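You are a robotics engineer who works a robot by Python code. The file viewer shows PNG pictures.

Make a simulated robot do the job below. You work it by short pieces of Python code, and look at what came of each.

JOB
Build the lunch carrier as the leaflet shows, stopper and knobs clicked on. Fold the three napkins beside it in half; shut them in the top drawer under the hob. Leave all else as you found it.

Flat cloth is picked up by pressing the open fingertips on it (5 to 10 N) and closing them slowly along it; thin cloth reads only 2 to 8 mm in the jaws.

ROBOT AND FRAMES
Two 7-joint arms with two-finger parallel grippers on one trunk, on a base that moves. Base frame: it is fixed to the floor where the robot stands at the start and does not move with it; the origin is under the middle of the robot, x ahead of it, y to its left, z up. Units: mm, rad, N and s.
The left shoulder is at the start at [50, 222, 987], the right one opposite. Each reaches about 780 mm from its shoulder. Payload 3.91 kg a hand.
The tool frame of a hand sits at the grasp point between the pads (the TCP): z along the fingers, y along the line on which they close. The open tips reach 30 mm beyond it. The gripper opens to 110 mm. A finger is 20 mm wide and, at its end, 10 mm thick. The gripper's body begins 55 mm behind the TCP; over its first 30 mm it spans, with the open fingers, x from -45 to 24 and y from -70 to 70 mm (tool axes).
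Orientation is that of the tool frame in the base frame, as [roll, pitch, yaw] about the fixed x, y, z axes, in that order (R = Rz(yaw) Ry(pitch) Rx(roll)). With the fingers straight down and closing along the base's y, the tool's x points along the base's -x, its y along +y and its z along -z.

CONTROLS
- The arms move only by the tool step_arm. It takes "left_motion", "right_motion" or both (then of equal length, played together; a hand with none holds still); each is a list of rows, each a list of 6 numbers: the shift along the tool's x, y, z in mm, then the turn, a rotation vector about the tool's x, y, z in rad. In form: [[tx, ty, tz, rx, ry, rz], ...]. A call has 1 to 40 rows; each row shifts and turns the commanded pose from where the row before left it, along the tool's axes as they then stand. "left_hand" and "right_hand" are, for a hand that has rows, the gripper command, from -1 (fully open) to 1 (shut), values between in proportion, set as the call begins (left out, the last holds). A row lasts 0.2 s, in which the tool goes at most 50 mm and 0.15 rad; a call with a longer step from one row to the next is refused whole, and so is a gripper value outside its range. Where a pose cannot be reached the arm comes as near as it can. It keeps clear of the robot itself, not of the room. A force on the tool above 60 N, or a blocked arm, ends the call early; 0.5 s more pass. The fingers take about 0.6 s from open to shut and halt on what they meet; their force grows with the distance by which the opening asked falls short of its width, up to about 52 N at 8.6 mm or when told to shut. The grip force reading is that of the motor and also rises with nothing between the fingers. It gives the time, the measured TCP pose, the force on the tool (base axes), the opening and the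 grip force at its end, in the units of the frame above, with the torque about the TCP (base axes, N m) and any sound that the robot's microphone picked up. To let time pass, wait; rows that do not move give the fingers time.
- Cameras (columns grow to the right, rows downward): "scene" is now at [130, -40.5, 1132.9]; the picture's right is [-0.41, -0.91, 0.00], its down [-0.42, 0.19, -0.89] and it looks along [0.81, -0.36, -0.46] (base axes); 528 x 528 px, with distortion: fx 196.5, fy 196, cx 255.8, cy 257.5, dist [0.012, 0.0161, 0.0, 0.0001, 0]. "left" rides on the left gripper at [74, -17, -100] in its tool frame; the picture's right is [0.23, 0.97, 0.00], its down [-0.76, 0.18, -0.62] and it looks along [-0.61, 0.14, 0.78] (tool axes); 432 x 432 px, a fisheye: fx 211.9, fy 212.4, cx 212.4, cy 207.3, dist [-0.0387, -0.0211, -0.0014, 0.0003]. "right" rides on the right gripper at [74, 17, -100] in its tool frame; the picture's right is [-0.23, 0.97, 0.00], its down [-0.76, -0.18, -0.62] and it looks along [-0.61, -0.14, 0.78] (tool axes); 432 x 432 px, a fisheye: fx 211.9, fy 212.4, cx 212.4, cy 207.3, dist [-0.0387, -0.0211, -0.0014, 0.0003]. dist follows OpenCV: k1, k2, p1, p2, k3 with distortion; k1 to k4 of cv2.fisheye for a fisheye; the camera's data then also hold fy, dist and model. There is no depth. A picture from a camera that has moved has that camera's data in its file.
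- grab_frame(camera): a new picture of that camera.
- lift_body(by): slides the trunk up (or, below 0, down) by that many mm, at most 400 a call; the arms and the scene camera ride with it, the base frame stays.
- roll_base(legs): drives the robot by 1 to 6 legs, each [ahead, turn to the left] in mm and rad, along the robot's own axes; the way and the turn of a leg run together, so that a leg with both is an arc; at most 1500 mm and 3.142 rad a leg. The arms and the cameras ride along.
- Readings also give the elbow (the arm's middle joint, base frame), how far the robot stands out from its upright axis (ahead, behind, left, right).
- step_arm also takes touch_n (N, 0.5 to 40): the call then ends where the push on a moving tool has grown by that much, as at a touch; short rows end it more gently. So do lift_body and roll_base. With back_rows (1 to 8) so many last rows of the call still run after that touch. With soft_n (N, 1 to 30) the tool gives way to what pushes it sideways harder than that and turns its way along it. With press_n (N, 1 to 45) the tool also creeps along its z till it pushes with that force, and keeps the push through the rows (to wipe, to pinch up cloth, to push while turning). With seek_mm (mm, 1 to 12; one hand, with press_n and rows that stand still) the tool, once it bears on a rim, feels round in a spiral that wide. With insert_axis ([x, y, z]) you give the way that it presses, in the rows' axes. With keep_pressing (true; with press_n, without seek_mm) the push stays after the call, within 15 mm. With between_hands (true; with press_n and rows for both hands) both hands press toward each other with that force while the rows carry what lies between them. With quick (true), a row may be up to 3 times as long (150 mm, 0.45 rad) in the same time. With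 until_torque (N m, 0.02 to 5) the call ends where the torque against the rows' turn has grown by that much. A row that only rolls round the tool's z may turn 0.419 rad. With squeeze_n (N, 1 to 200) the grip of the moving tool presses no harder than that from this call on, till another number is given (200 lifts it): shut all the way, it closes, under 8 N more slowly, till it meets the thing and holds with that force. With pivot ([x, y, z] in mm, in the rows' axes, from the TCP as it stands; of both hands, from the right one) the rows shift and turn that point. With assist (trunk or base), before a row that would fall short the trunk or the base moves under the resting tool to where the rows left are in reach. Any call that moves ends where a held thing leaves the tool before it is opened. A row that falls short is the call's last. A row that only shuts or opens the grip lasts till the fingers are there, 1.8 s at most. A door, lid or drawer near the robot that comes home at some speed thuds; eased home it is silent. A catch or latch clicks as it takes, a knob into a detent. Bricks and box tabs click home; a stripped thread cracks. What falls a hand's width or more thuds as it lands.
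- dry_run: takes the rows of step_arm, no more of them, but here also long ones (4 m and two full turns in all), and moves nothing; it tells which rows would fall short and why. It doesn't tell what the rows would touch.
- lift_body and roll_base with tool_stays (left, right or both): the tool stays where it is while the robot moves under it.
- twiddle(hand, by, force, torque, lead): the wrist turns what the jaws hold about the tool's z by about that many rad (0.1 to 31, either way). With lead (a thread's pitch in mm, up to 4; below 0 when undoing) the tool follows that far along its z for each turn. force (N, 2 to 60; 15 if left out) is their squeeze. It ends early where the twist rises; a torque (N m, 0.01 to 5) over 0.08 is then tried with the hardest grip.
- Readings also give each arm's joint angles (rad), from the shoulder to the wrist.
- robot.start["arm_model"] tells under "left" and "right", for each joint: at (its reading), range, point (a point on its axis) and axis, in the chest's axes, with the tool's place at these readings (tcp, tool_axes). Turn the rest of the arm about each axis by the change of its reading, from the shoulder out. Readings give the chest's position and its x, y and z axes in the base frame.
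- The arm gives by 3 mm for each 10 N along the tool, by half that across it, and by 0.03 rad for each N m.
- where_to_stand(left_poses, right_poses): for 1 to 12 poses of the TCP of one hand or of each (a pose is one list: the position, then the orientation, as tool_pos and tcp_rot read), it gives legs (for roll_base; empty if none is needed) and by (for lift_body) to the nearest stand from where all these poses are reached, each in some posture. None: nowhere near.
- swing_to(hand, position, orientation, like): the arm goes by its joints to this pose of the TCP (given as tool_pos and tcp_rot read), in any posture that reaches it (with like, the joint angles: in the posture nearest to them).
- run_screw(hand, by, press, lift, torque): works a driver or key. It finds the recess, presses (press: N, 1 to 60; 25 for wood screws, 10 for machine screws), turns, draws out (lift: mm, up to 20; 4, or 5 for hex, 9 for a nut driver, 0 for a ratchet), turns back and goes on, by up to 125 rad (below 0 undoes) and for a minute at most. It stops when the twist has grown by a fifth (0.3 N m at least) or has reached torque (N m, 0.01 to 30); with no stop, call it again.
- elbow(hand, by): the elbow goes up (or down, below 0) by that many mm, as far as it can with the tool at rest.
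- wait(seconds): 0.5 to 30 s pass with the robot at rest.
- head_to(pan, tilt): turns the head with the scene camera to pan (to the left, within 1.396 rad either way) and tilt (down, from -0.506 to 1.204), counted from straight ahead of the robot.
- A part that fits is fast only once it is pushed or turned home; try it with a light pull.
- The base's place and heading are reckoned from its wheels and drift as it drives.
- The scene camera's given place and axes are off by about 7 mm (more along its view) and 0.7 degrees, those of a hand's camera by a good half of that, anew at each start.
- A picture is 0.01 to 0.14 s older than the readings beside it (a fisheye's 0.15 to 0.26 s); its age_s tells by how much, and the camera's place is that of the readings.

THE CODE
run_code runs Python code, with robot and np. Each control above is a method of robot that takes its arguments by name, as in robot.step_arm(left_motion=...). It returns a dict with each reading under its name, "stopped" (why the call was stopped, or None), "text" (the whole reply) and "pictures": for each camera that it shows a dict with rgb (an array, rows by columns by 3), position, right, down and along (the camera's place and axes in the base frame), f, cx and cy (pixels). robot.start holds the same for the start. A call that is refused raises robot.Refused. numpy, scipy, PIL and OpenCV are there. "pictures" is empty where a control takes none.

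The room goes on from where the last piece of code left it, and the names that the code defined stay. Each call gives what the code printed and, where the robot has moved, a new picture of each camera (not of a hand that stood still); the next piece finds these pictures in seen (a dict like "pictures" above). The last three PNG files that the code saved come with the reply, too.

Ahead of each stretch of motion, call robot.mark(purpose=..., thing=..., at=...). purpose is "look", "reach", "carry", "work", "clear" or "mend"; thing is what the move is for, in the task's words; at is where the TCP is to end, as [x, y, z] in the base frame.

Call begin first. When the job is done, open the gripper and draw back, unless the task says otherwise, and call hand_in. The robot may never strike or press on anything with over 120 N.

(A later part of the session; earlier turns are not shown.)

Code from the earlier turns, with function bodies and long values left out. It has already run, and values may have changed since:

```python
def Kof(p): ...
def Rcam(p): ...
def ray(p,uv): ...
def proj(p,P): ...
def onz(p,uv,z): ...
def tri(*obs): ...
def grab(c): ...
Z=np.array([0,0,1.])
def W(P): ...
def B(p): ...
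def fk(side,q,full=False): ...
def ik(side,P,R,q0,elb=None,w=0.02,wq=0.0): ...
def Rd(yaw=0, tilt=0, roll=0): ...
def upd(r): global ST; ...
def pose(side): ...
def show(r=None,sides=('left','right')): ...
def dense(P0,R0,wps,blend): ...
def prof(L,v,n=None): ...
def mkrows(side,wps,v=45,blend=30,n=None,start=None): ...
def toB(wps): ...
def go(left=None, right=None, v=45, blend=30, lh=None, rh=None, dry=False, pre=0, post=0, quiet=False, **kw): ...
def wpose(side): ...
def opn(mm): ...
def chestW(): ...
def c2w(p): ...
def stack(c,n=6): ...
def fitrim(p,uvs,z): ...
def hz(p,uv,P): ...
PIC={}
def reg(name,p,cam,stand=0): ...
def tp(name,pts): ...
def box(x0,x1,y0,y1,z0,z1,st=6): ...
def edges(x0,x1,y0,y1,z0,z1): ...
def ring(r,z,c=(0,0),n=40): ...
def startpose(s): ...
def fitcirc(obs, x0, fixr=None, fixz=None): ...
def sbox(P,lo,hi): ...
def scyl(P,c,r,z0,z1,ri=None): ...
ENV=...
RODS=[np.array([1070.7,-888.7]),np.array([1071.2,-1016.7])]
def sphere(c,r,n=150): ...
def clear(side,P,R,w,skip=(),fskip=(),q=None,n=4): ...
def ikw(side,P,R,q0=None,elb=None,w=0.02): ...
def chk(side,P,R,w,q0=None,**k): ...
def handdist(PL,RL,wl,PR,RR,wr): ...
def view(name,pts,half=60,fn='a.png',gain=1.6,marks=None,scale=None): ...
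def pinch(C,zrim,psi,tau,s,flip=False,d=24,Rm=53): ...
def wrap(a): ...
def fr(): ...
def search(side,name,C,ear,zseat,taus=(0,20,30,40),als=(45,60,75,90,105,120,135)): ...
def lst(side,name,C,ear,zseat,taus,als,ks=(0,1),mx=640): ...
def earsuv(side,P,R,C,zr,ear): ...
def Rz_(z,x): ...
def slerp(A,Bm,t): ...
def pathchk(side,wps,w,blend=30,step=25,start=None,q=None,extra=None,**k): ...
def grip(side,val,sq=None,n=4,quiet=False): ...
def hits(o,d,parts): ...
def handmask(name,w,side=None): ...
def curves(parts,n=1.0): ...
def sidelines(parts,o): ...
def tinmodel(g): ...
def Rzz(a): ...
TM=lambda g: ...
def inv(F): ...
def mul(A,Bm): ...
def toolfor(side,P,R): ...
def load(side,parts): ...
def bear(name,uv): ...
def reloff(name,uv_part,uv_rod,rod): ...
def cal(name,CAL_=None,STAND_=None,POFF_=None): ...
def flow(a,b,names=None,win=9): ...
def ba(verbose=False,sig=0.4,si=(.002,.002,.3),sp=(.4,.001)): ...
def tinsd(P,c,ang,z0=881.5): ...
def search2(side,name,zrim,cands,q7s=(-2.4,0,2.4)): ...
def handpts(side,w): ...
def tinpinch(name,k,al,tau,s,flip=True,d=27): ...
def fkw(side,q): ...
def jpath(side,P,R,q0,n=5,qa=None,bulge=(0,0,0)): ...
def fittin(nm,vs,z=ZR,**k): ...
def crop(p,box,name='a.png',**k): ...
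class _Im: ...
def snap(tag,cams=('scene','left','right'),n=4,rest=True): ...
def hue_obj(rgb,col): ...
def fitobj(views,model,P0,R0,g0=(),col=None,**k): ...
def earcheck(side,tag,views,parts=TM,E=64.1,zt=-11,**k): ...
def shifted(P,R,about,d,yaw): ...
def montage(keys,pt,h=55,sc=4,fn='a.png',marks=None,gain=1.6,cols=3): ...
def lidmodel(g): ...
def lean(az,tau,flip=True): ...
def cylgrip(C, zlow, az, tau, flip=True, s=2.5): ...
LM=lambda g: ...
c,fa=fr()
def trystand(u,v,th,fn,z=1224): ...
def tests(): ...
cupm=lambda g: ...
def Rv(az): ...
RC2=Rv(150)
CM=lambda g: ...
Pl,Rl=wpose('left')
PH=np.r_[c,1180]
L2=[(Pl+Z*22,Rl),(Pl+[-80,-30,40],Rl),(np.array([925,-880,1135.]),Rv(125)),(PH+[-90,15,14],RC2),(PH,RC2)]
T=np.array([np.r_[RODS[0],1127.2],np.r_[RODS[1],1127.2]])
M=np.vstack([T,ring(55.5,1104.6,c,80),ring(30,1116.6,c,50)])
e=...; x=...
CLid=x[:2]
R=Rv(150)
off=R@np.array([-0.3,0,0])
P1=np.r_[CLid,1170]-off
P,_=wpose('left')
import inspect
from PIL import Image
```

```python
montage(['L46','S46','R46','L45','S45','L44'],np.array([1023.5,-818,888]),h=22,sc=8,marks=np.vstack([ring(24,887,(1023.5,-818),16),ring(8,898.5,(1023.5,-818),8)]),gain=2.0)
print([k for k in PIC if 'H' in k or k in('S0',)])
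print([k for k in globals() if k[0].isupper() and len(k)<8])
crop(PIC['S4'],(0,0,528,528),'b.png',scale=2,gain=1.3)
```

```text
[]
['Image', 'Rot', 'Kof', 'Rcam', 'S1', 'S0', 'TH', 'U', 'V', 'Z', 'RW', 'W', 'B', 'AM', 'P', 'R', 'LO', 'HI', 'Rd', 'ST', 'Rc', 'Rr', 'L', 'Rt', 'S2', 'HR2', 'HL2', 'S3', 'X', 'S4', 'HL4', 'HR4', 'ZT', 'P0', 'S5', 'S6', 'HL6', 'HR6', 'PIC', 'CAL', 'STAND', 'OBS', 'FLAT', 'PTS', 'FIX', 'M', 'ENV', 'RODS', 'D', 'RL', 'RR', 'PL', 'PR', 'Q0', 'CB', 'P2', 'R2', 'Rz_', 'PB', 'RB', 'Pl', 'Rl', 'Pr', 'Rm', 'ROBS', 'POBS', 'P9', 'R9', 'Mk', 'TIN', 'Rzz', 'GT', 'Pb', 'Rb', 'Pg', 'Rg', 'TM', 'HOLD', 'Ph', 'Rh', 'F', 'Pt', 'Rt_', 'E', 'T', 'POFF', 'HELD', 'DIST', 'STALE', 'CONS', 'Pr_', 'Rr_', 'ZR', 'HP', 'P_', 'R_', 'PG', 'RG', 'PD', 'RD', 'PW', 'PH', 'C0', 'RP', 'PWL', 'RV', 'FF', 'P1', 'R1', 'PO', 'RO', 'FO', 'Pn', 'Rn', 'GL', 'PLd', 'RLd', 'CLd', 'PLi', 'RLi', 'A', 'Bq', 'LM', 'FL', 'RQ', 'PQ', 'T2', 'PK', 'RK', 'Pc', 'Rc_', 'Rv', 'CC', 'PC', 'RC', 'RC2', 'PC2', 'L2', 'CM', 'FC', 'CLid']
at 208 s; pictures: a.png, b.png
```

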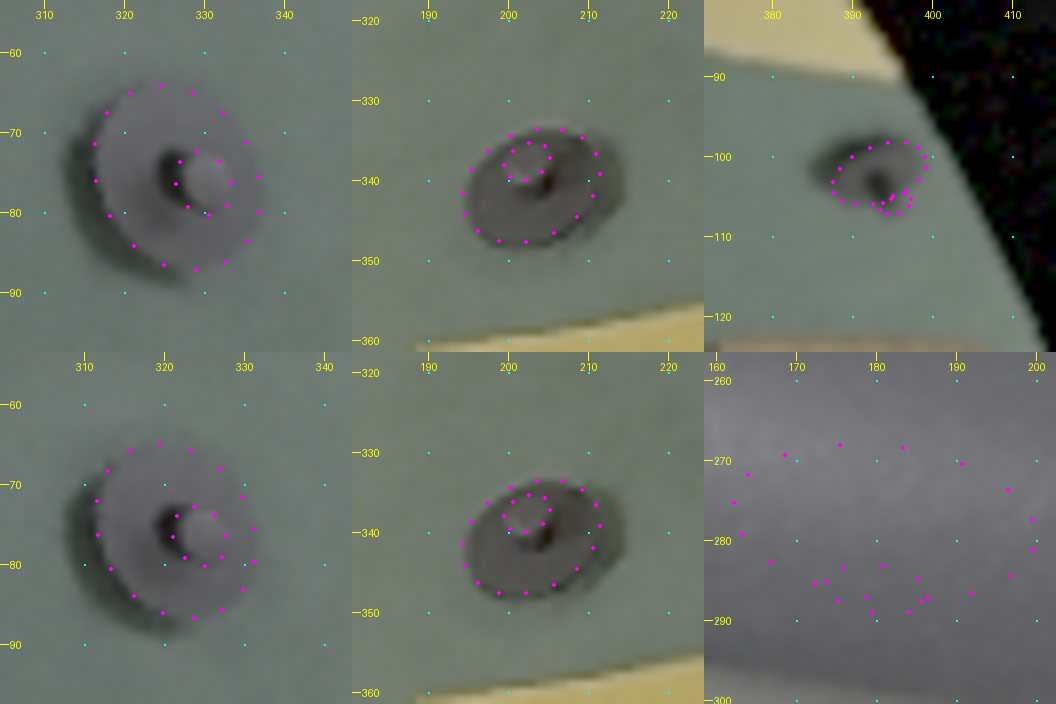

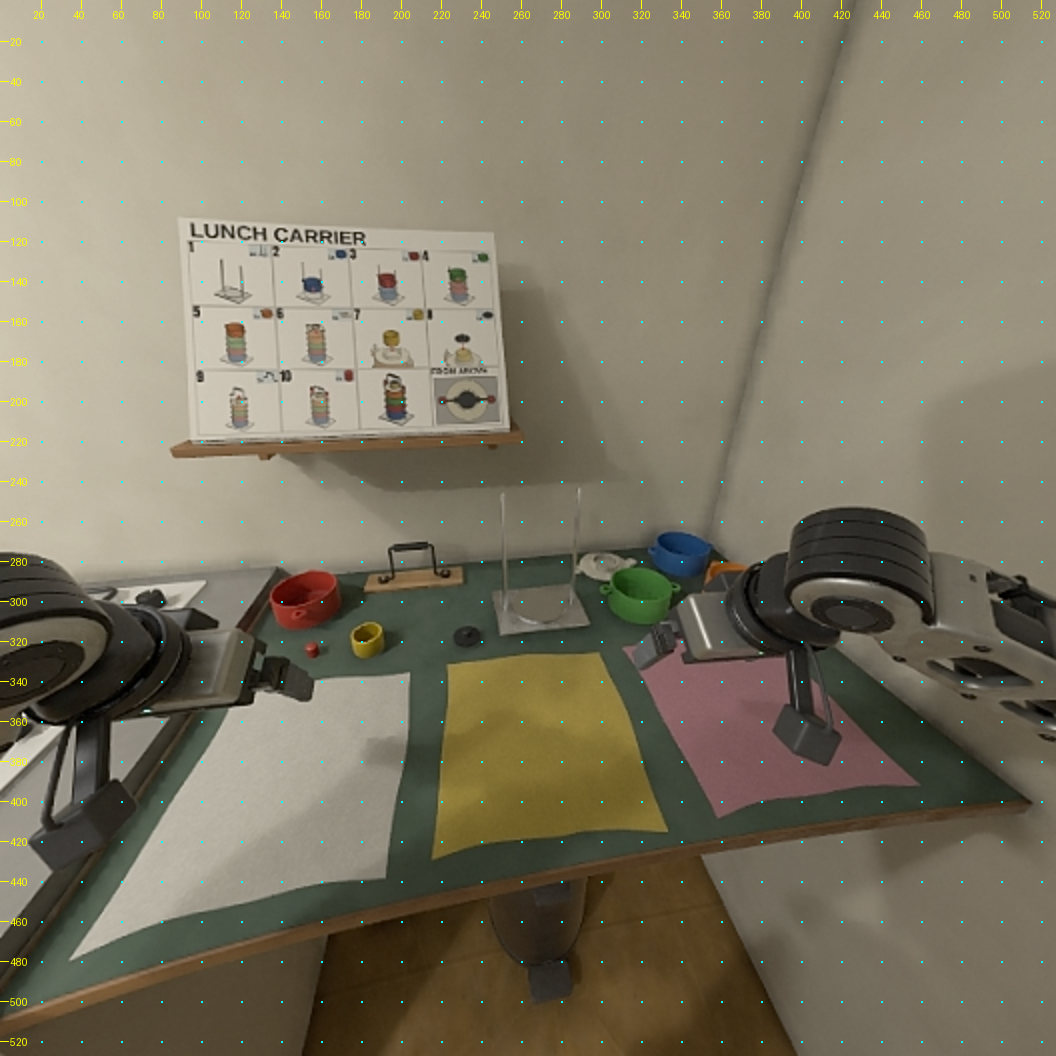

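```python
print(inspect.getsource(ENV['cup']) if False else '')
def cylf(c,r,z0,z1):
    def f(X):
        a=np.hypot(X[:,0]-c[0],X[:,1]-c[1])-r;b=np.maximum(z0-X[:,2],X[:,2]-z1)
        return np.hypot(np.maximum(a,0),np.maximum(b,0))+np.minimum(np.maximum(a,b),0)
    return f
ENV['cup']=cylf((1042,-1042.2),23.5,1106,1138)
ENV['stopper']=cylf((1023.5,-818),8,881,898.5)
RS=Rv(155)
wp=[((1041.6,-1042.2,1188),None),((960,-1005,1180),None),((948,-880,1030),RS),((985,-822,955),None),((1023.5,-818,945),None)]
q=pathchk('left',wp,62,blend=30,fskip=('cup',))
q=pathchk('left',wp,62,blend=30,step=10,skip=('cup','lid'))
go(left=wp,dry=True)
```

```text
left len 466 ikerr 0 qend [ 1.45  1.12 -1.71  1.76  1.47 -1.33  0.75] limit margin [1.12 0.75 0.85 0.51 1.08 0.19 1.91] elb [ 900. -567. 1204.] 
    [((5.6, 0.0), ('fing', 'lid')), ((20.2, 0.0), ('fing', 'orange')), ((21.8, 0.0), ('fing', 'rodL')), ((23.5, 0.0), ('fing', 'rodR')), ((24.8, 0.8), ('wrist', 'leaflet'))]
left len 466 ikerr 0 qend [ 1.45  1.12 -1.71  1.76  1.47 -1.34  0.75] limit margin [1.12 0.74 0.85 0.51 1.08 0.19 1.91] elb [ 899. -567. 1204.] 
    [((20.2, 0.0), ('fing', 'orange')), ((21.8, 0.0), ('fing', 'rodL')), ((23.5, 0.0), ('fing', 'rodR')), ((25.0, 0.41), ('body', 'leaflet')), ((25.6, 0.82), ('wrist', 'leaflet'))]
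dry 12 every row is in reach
at 208 s; pictures: scene
```

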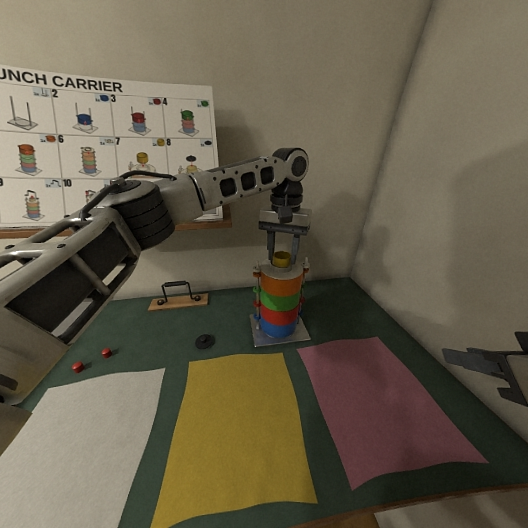

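```python
robot.mark(purpose='clear',thing='yellow cup',at=list(B([1036,-1040,1190])))
go(left=[((1041.6,-1042.2,1180),None),((1036,-1040,1190),None)],v=25,blend=8,lh=opn(62),pre=2)
snap('47')
C=np.array([1042,-1042.2])
montage(['L47','S47','R47'],np.array([1042,-1042,1128]),h=45,sc=4,marks=np.vstack([ring(23.3,1138,C,24)]),gain=1.8)
view('L47',np.array([[1041.7,-979.5,1128],[1040.8,-1107.3,1128]]),40,'b.png',marks=np.vstack([ring(23.3,1138,C,24),[[1041.7,-979.5,1128],[1040.8,-1107.3,1128]]]))
```

```text
t 209.1 stopped: None | base [92.3, -1005.8, -0.939] chest [92.9, -1004.9, 1225.3] out [600.0, 290.0, 370.0, 430.0]
  left W [ 1036.5 -1039.4  1189.7] z [ 0.006  0.001 -1.   ] y [0.506 0.863 0.004] F [1.9 1.7 0.7] T [-0.22  0.28 -0.28] w 62.1 g 0.0 elb [ 923. -785. 1303.] q [1.841, 0.344, -1.511, 1.014, 1.707, -1.829, 0.691]
  >> left joints allow a turn about the tool's z of: [3.665, -2.269]
at 210 s; pictures: scene, left, a.png, b.png
```

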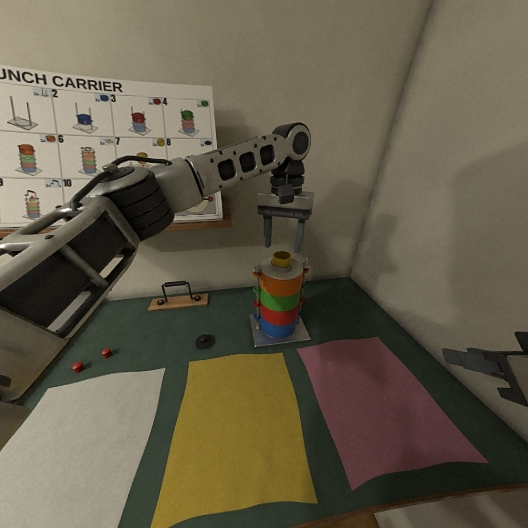

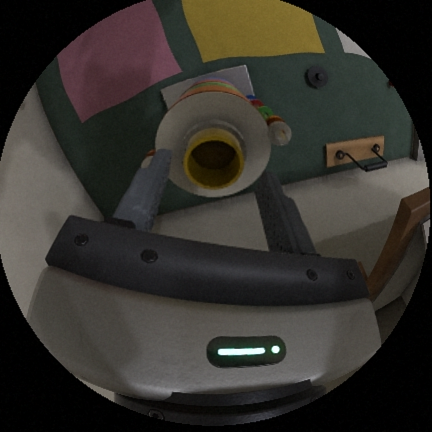

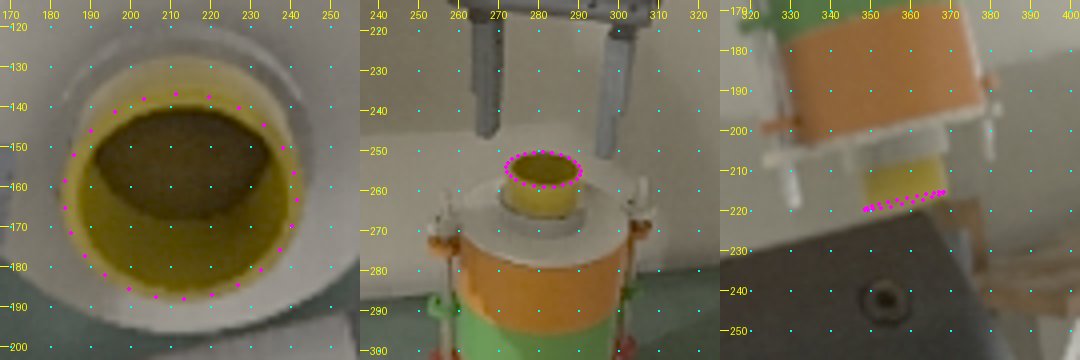

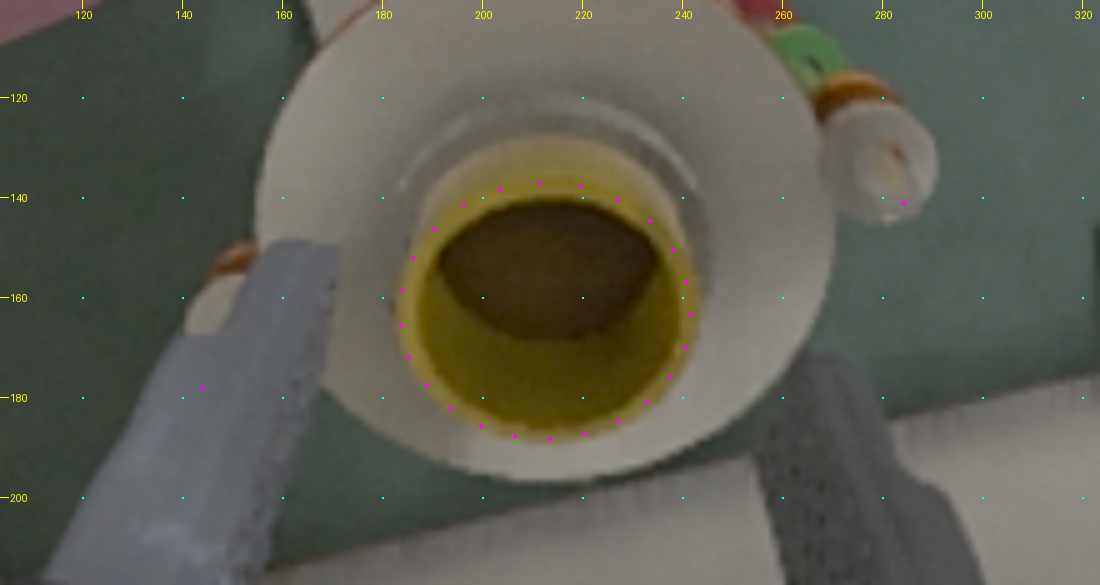

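```python
print(fitcirc([('L47',[(186.8,162),(239.4,162),(212.5,140),(213,186.4),(191,151),(235,151),(200,142.6),(225,142.4)])],[1042,-1042,1138,21],fixz=1138))
wp=[((955,-1005,1182),None),((940,-880,1030),RS),((980,-822,952),None),((1023.5,-818,940),None)]
q=pathchk('left',wp,62,blend=30,step=10)
robot.mark(purpose='reach',thing='black stopper',at=list(B([1023.5,-818,918])))
go(left=wp,v=45,lh=opn(36))
snap('48')
view('L48',np.array([[1023.5,-818,888]]),50,'b.png',marks=np.vstack([ring(24,887,(1023.5,-818),24),ring(8,898.5,(1023.5,-818),12)]),gain=2)
```

```text
(array([ 1042.3, -1041.9,  1138. ,    21.1]), np.float64(0.19))
left len 440 ikerr 0 qend [ 1.43  1.12 -1.7   1.75  1.46 -1.33  0.75] limit margin [1.13 0.74 0.87 0.48 1.08 0.18 1.88] elb [ 899. -567. 1201.] 
    [((22.0, 0.95), ('fing', 'stopper')), ((22.1, 0.02), ('fing', 'cup')), ((28.0, 1.0), ('fing', 'table')), ((28.2, 0.34), ('body', 'leaflet')), ((28.3, 0.8), ('wrist', 'leaflet'))]
t 212.3 stopped: None | base [92.3, -1005.8, -0.939] chest [92.9, -1004.9, 1225.1] out [480.0, 290.0, 540.0, 430.0]
  left W [1023.  -819.2  939.1] z [-0.004 -0.004 -1.   ] y [ 0.424  0.906 -0.006] F [1.2 0.1 2.4] T [-0.22  0.15 -0.11] w 34.8 g 0.1 elb [ 899. -567. 1200.] q [1.415, 1.114, -1.689, 1.751, 1.461, -1.33, 0.742]
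  >> left joints allow a turn about the tool's z of: [3.665, -2.269]
at 213 s; pictures: scene, left, b.png
```

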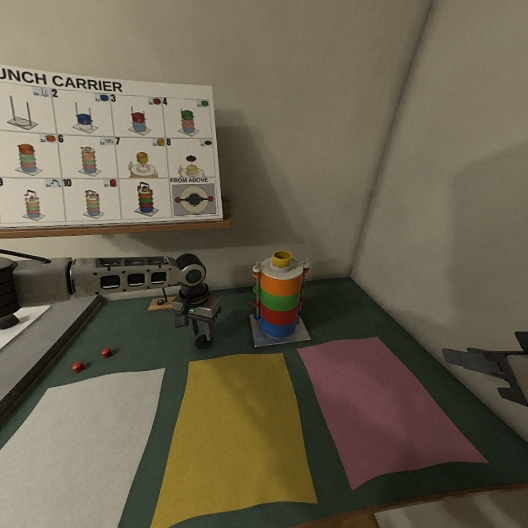

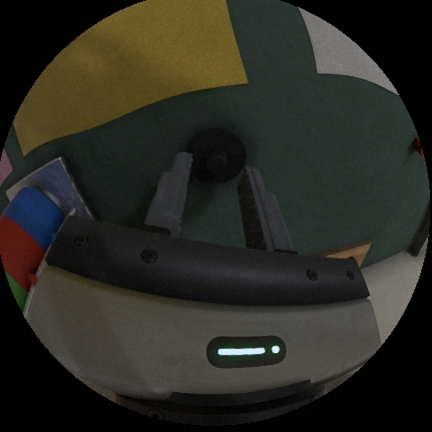

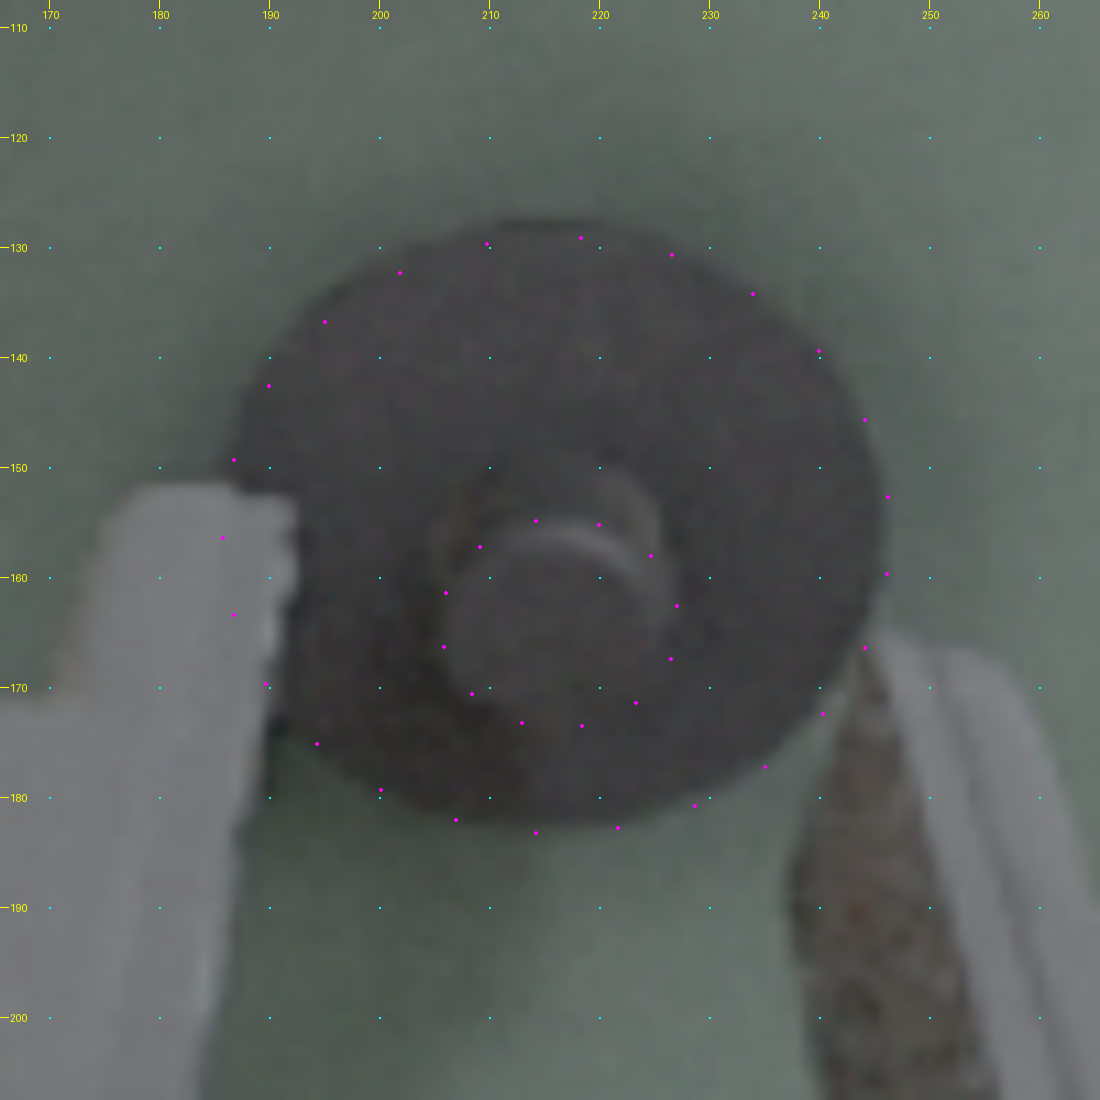

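```python
print(onz(cal('L48'),(215.6,163.6),898.5),onz(cal('L48'),(215.4,155.3),887))
go(left=[((1022.9,-818.1,930),RS),((1022.9,-818.1,917.6),RS)],v=20,blend=4,touch_n=6)
```

```text
[1022.721 -818.431  898.5  ] [1021.312 -818.164  887.   ]
t 214.1 stopped: None | base [92.3, -1005.8, -0.939] chest [92.7, -1004.8, 1225.1] out [480.0, 290.0, 540.0, 430.0]
  left W [1022.6 -817.4  917.9] z [-0.002 -0.003 -1.   ] y [ 0.423  0.906 -0.004] F [ 1.4 -1.   3.7] T [ 0.14  0.11 -0.07] w 34.8 g 0.1 elb [ 900. -569. 1192.] q [1.372, 1.103, -1.7, 1.73, 1.431, -1.281, 0.744]
  >> left joints allow a turn about the tool's z of: [3.665, -2.269]
at 214 s; pictures: scene, left
```

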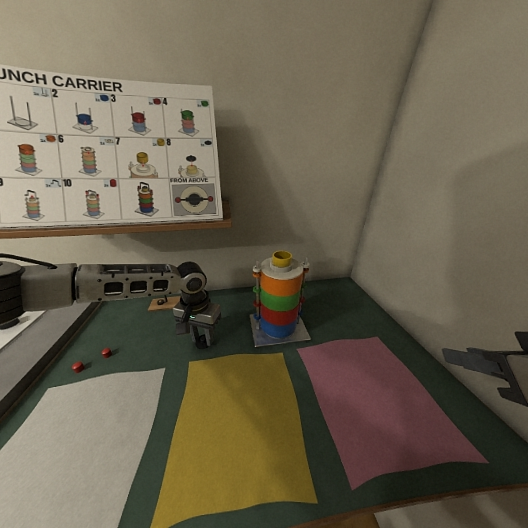

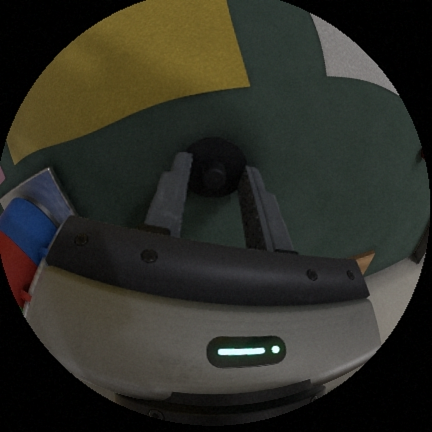

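```python
grip('left',1,sq=40,n=1)
snap('49')
P,R=wpose('left')
view('L49',np.array([[1022.7,-818,888]]),50,'b.png',marks=np.vstack([ring(24,887,P[:2],24),ring(8,898.5,P[:2],12)]),gain=2)
```

```text
t 215.2 stopped: None | base [92.3, -1005.8, -0.939] chest [92.7, -1004.7, 1225.1] out [480.0, 290.0, 540.0, 430.0]
  left W [1023.  -817.2  918. ] z [ 0.001 -0.002 -1.   ] y [ 0.423  0.906 -0.002] F [ 1.3 -1.2  4.7] T [ 0.25  0.16 -0.13] w 14.2 g 38.5 elb [ 900. -569. 1192.] q [1.372, 1.103, -1.7, 1.73, 1.428, -1.281, 0.744]
  >> left joints allow a turn about the tool's z of: [3.665, -2.269]
at 216 s; pictures: scene, left, b.png
```

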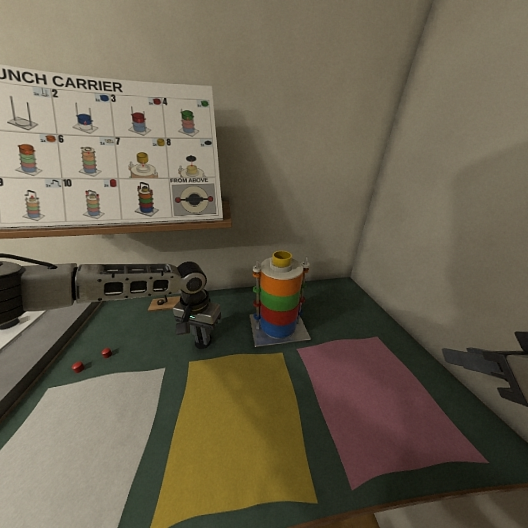

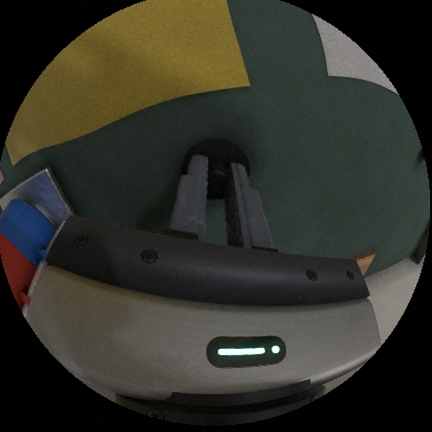

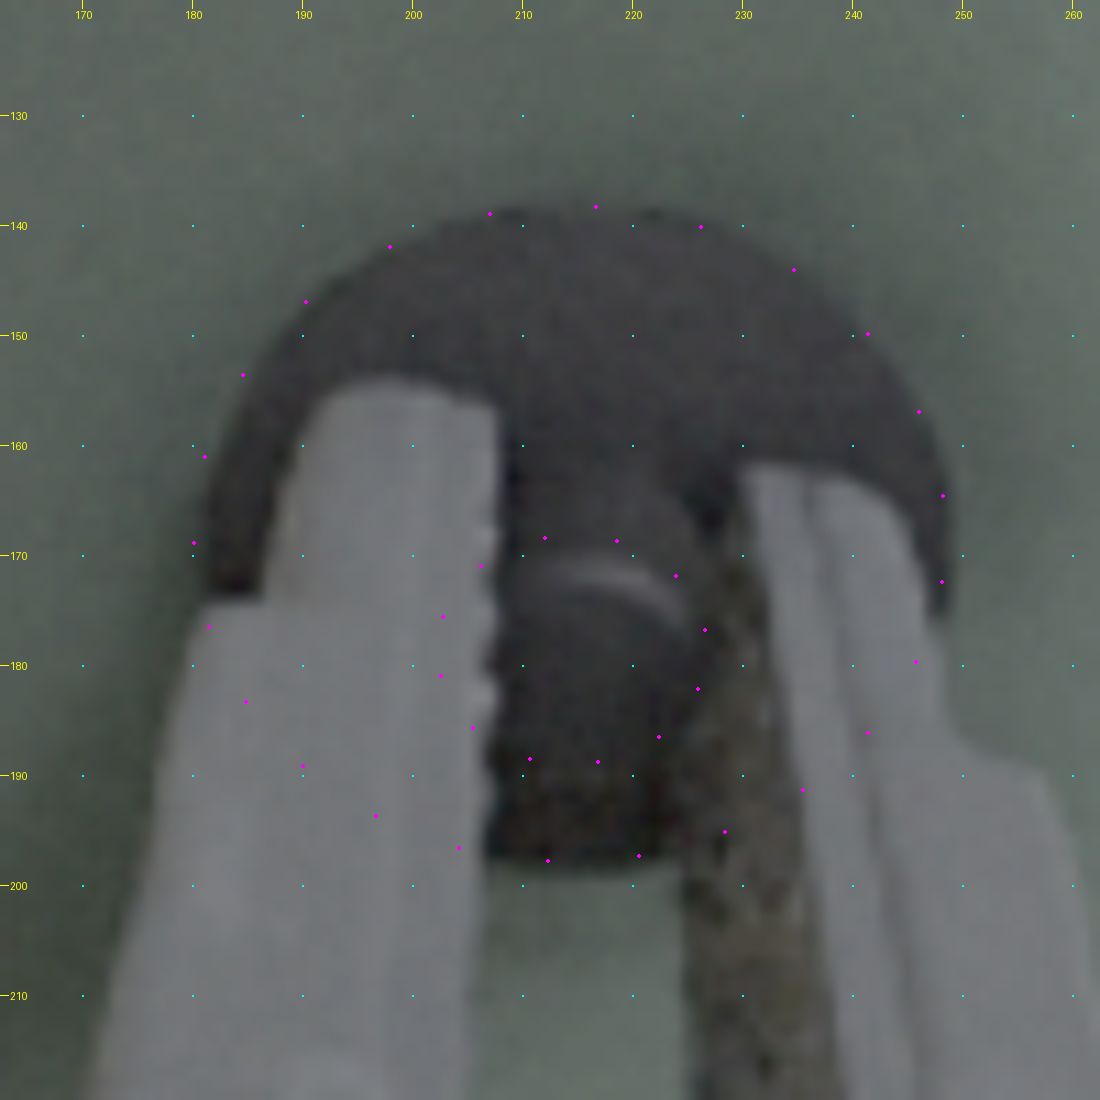

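```python
fc=fitcirc([('L49',[(181,166),(185.5,153),(197.8,142.2),(216,138.6),(234.5,143.7),(246.3,156.5),(249,168),(216,198.9),(208,198.3),(223,198)])],[1023,-817,887,24],fixz=887);print(fc)
P,R=wpose('left');OS=np.r_[fc[0][:2],P[2]]-P;print(OS)
CUP=np.array([1042.3,-1041.9,0])
Tg=CUP-OS+[0,0,1181]
wp=[((1022.9,-817.5,940),RS),((978,-824,956),None),((938,-882,1035),None),((952,-1005,1195),None),(Tg+[-10,3,16],None),(Tg,None)]
q=pathchk('left',wp,14,blend=25,step=10,skip=('stopper',),extra=np.vstack([ring(24,31),ring(21,36.5)]))
robot.mark(purpose='carry',thing='black stopper',at=list(B(Tg-[0,0,9])))
go(left=wp,v=42,blend=25)
snap('50')
P,R=wpose('left')
montage(['L50','S50','R50'],np.array([1042,-1042,1140]),h=45,sc=4,marks=np.vstack([ring(23.3,1138,CUP[:2],24)]),gain=1.8)
view('R50',np.array([[1042,-1042,1140]]),22,'b.png',gain=2)
view('S50',np.array([[1042,-1042,1140]]),22,'c.png',gain=2)
```

```text
(array([1023.6, -817. ,  887. ,   24.3]), np.float64(0.22))
[0.639 0.249 0.   ]
left len 489 ikerr 0 qend [ 1.82  0.33 -1.51  0.98  1.69 -1.82  0.76] limit margin [1.11 0.73 0.87 0.47 1.06 0.16 1.84] elb [ 922. -790. 1298.] 
    [((-0.6, 0.0), ('load', 'table')), ((6.0, 0.0), ('fing', 'table')), ((6.5, 1.0), ('load', 'cup')), ((13.0, 1.0), ('fing', 'cup')), ((27.5, 1.0), ('load', 'lid'))]
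t 218.7 stopped: None | base [92.3, -1005.8, -0.939] chest [92.9, -1004.8, 1225.5] out [610.0, 290.0, 360.0, 430.0]
  left W [ 1042.6 -1042.9  1180.1] z [ 0.001 -0.002 -1.   ] y [ 0.423  0.906 -0.002] F [0.  0.7 1.3] T [-0.17  0.   -0.14] w 14.2 g 38.3 elb [ 922. -790. 1298.] q [1.82, 0.33, -1.513, 0.979, 1.693, -1.815, 0.761]
  >> left joints allow a turn about the tool's z of: [3.665, -2.269]
at 219 s; pictures: scene, left, a.png, b.png, c.png
```

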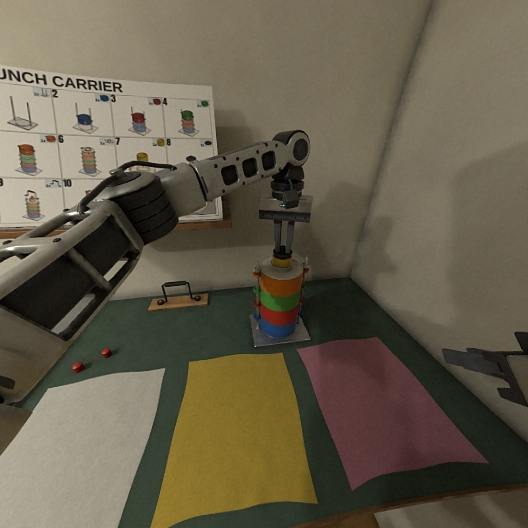

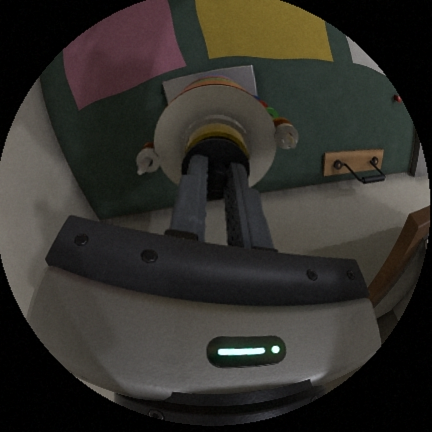

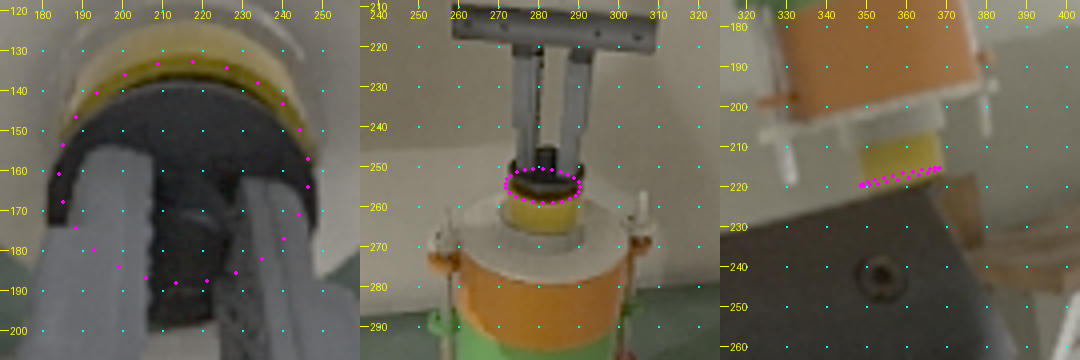

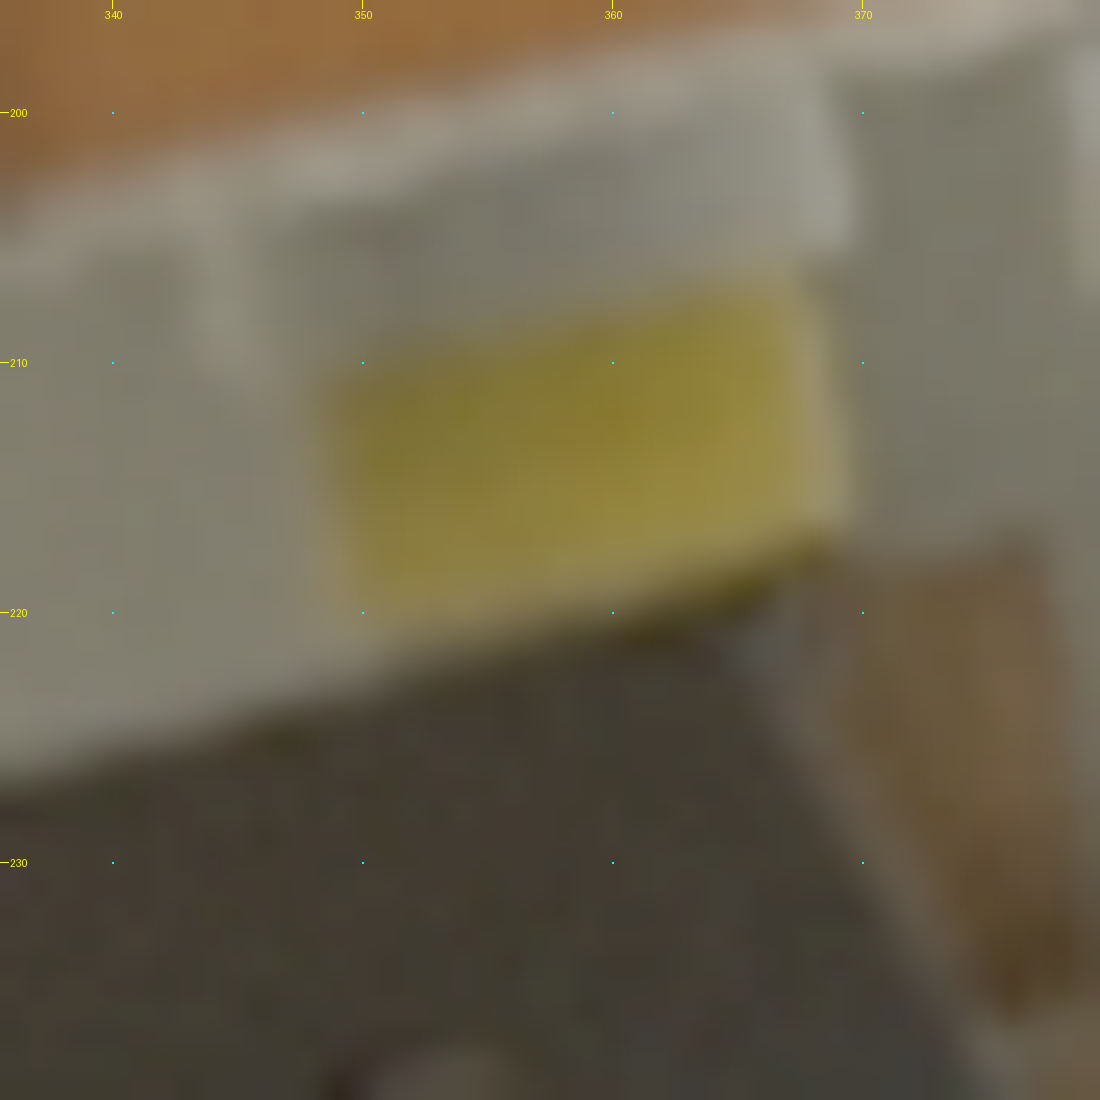

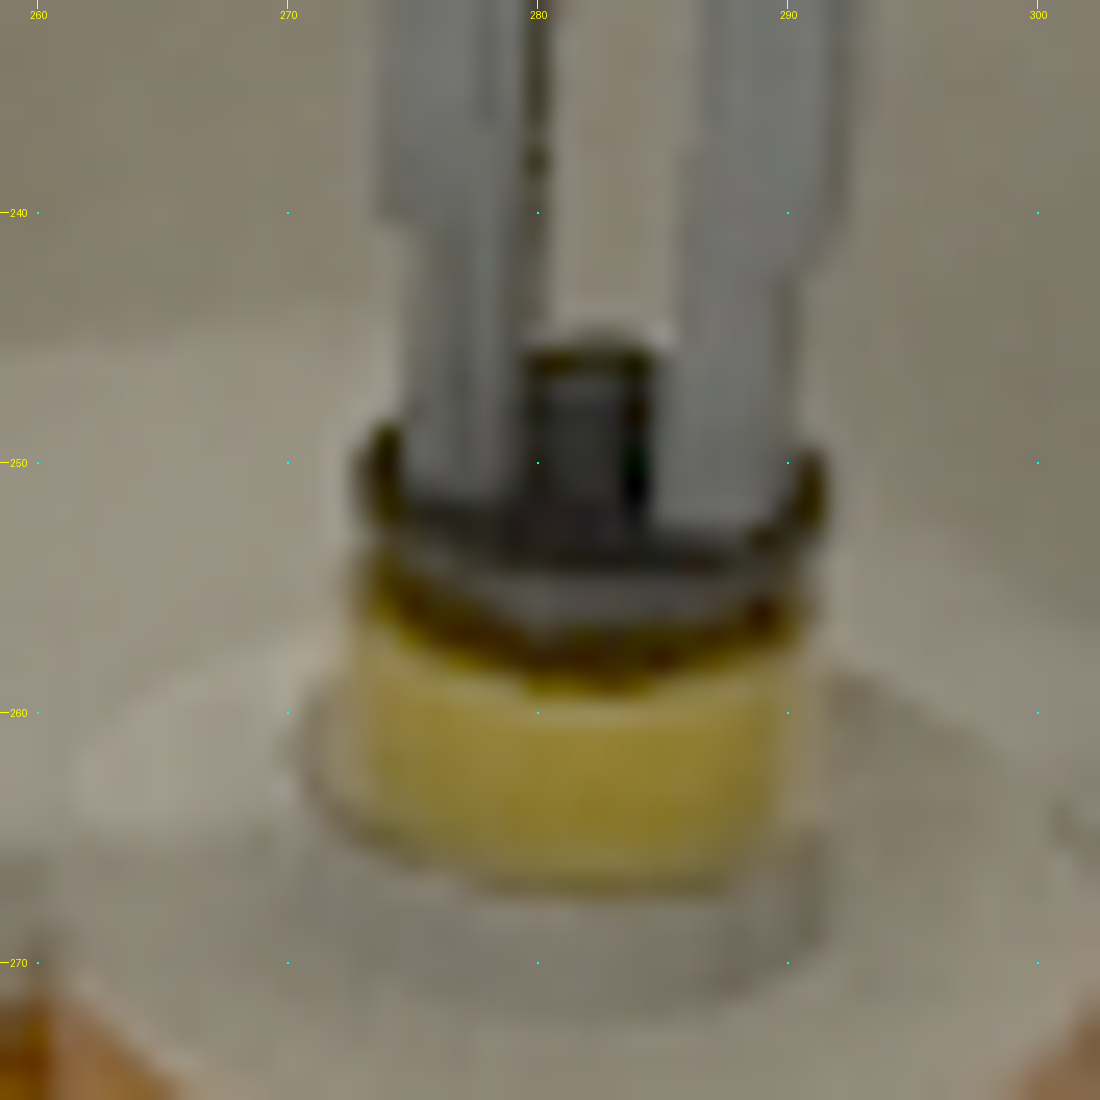

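```python
go(left=[(Tg+[0,0,-4],RS),(Tg+[0,0,-14],RS)],v=4,blend=1,touch_n=6)
snap('51')
montage(['L51','S51','R51'],np.array([1042,-1042,1140]),h=45,sc=4,marks=np.vstack([ring(23.3,1138,CUP[:2],24)]),gain=1.8)
```

```text
t 220.7 stopped: stopped in row 5 (left hand): the force on the tool changed by as much as was asked; the commanded pose now lies on the row's line, as far along as the tool got | base [92.3, -1005.8, -0.939] chest [92.8, -1004.7, 1225.4] out [610.0, 290.0, 360.0, 430.0]
  left W [ 1041.5 -1042.6  1173.5] z [-0.004  0.004 -1.   ] y [0.417 0.909 0.002] F [1.1 0.3 2.6] T [-0.08  0.08 -0.15] w 14.2 g 38.6 elb [ 924. -790. 1294.] q [1.806, 0.333, -1.511, 0.988, 1.688, -1.812, 0.775]
  >> left joints allow a turn about the tool's z of: [3.665, -2.269]
  >> stopped in row 5 (left hand): the force on the tool changed by as much as was asked; the commanded pose now lies on the row's line, as far along as the tool got
at 221 s; pictures: scene, left, a.png
```

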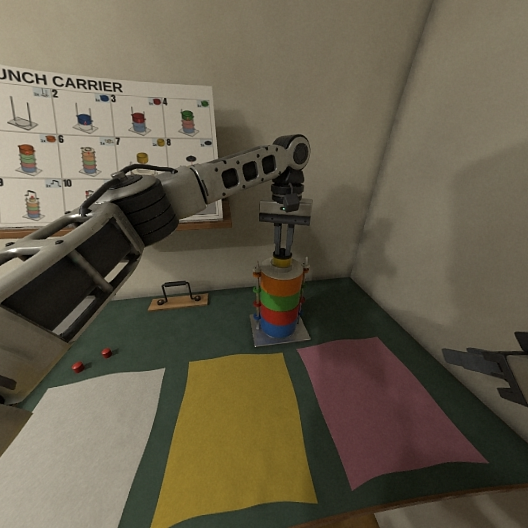

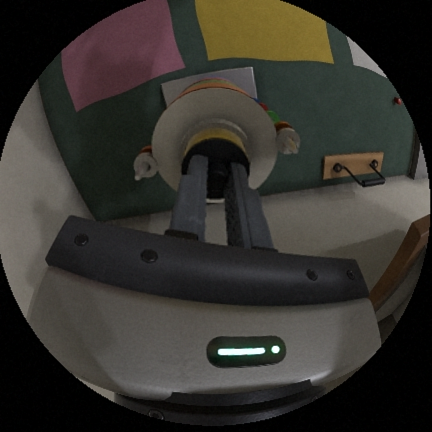

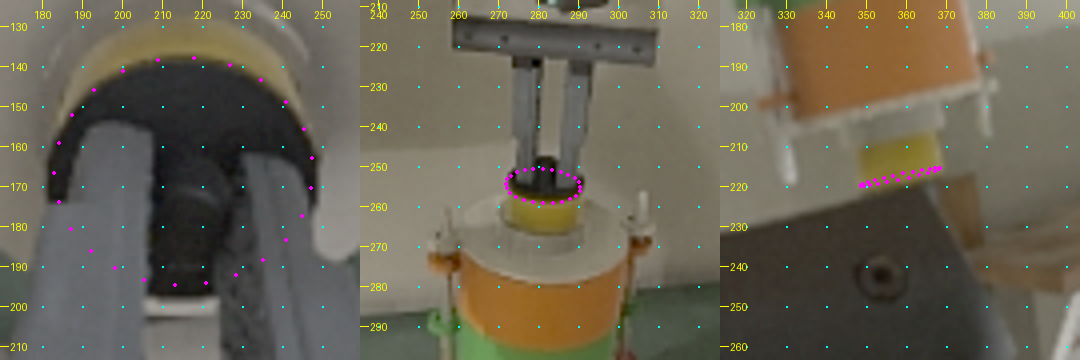

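```python
robot.mark(purpose='work',thing='black stopper',at=list(B(Tg-[0,0,11])))
r=upd(robot.step_arm(left_motion=[[0.]*6]*8,press_n=38));show(r,['left'])
print(r['text'][-600:])
```

```text
t 223.0 stopped: None | base [92.3, -1005.8, -0.939] chest [90.6, -1002.8, 1225.7] out [600.0, 290.0, 370.0, 430.0]
  left W [ 1040.7 -1042.2  1171.9] z [ 0.01  -0.006 -1.   ] y [ 0.415  0.91  -0.002] F [ 3.6  0.2 38.7] T [ 0.04  0.13 -0.06] w 14.2 g 38.3 elb [ 925. -788. 1291.] q [1.796, 0.344, -1.503, 1.007, 1.672, -1.796, 0.782]
  >> left joints allow a turn about the tool's z of: [3.665, -2.269]
  >> heard: snap
]
right_mean force: [0.55, -3.62, -1.43]
right_ft_torque: [0.01, 0.02, 0.35]
right_gripper_width: 28.4
right_grip_force: 0.1
right_joint angles: [0.428, 0.504, -0.126, 2.384, 0.737, -1.778, 0.227]
right_elbow: [-97.0, -1362.0, 996.0]
left joints allow a turn about the tool's z of: [3.665, -2.269]
trunk travel left (down, up): [-468.0, 15.0]
robot x, y, heading: [92.3, -1005.8, -0.939]
stands out: [600.0, 290.0, 370.0, 430.0]
chest position: [90.6, -1002.8, 1225.7]
chest axes: [[0.5901, -0.8073, 0.0031], [0.8073, 0.5901, 0.0006], [-0.0023, 0.0022, 1.0]]
head pan, tilt: [0.38, 0.497]
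heard: snap
at 223 s; pictures: scene
```

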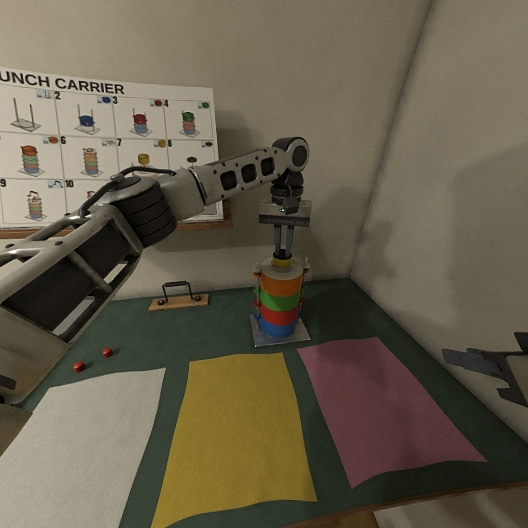

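```python
snap('52');show(None,['left'])
montage(['L52','S52','R52'],np.array([1042,-1042,1140]),h=45,sc=4,marks=np.vstack([ring(23.3,1138,CUP[:2],24)]),gain=1.8)
```

```text
t 223.5 stopped: None | base [92.3, -1005.8, -0.939] chest [90.6, -1002.8, 1225.6] out [600.0, 290.0, 370.0, 430.0]
  left W [ 1040.7 -1042.2  1171.9] z [ 0.01  -0.006 -1.   ] y [ 0.415  0.91  -0.002] F [ 3.2  0.3 38.4] T [ 0.03  0.07 -0.05] w 14.2 g 38.0 elb [ 925. -788. 1291.] q [1.796, 0.344, -1.503, 1.007, 1.672, -1.796, 0.784]
at 224 s; pictures: scene, a.png
```

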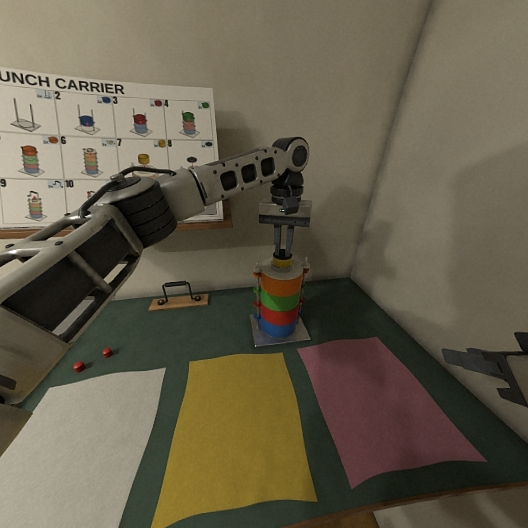

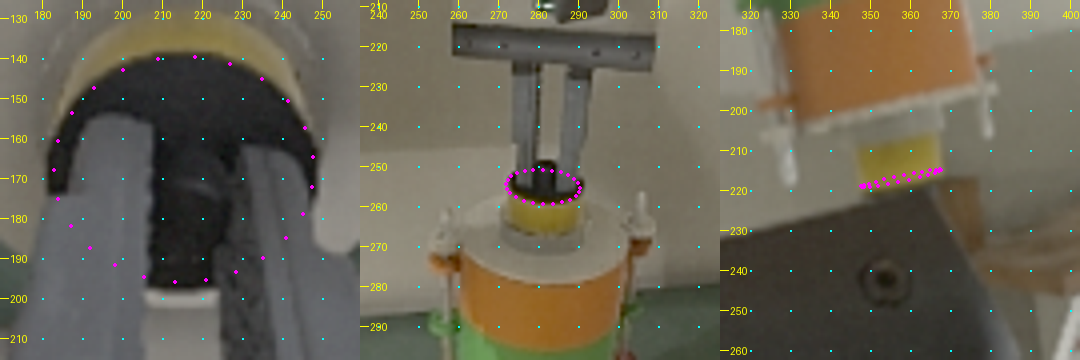

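```python
r=upd(robot.step_arm(left_motion=[[0,0,-4,0,0,0],[0,0,-5,0,0,0],[0,0,-4,0,0,0],[0,0,-2,0,0,0]]));show(r,['left'])
snap('53')
montage(['L52','S52','R52','L53','S53','R53'],np.array([1042,-1042,1135]),h=36,sc=5,marks=np.vstack([ring(23.3,1138,CUP[:2],12)]),gain=1.8)
```

```text
t 224.6 stopped: None | base [92.3, -1005.8, -0.939] chest [92.2, -1004.2, 1225.3] out [610.0, 290.0, 370.0, 430.0]
  left W [ 1041.4 -1042.7  1172. ] z [ 0.003  0.    -1.   ] y [0.419 0.908 0.002] F [-0.2  0.1 10.8] T [-0.07  0.16 -0.17] w 14.2 g 38.2 elb [ 924. -789. 1291.] q [1.796, 0.337, -1.496, 0.998, 1.67, -1.81, 0.775]
  >> left joints allow a turn about the tool's z of: [3.665, -2.269]
at 225 s; pictures: scene, a.png
```

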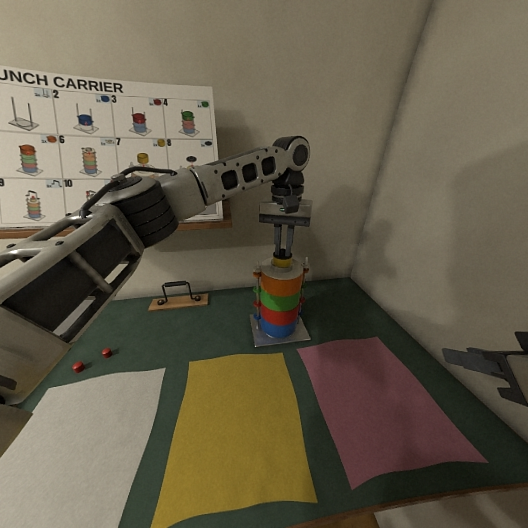

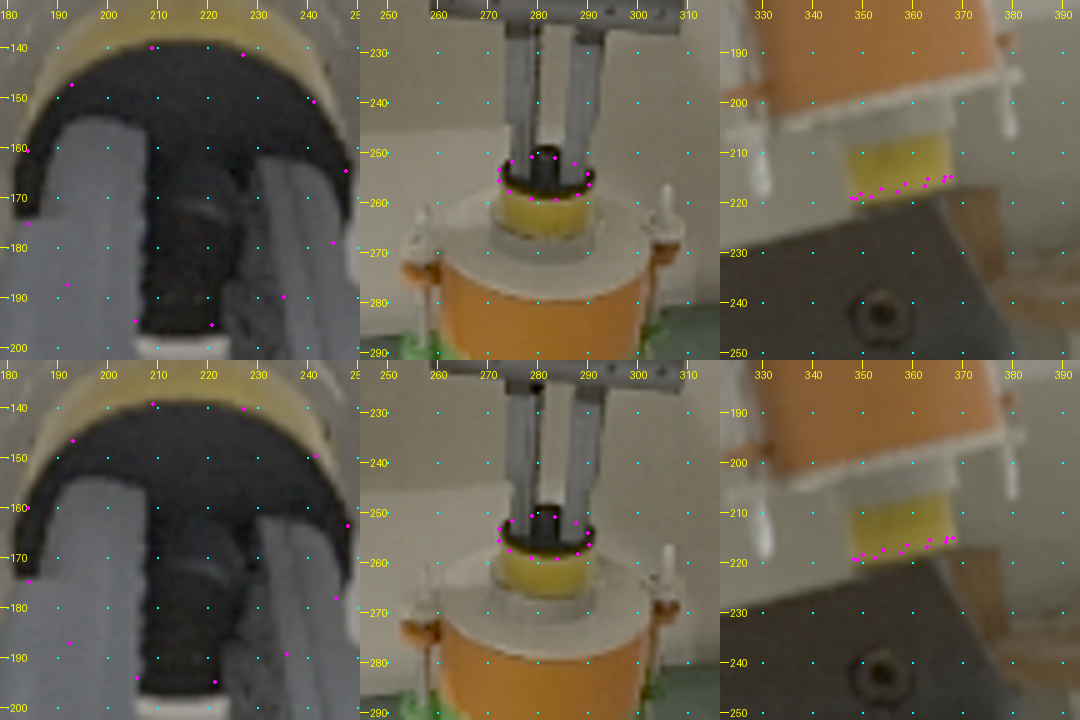

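```python
r=upd(robot.step_arm(left_motion=[[0,0,-4,0,0,0],[0,0,-3.5,0,0,0],[0,0,-2,0,0,0]]));show(r,['left'])
snap('54')
montage(['L53','S53','R53','L54','S54','R54'],np.array([1042,-1042,1135]),h=36,sc=5,marks=np.vstack([ring(23.3,1138,CUP[:2],12)]),gain=1.8)
```

```text
t 225.9 stopped: None | base [92.3, -1005.8, -0.939] chest [92.8, -1004.8, 1225.5] out [610.0, 290.0, 360.0, 430.0]
  left W [ 1042.2 -1042.5  1176.1] z [-0.001  0.008 -1.   ] y [0.419 0.908 0.007] F [ 1.4 -0.3 -0.3] T [-0.13  0.22 -0.15] w 14.2 g 38.8 elb [ 923. -792. 1293.] q [1.803, 0.328, -1.494, 0.981, 1.67, -1.826, 0.77]
  >> left joints allow a turn about the tool's z of: [3.665, -2.269]
at 226 s; pictures: scene, left, a.png
```

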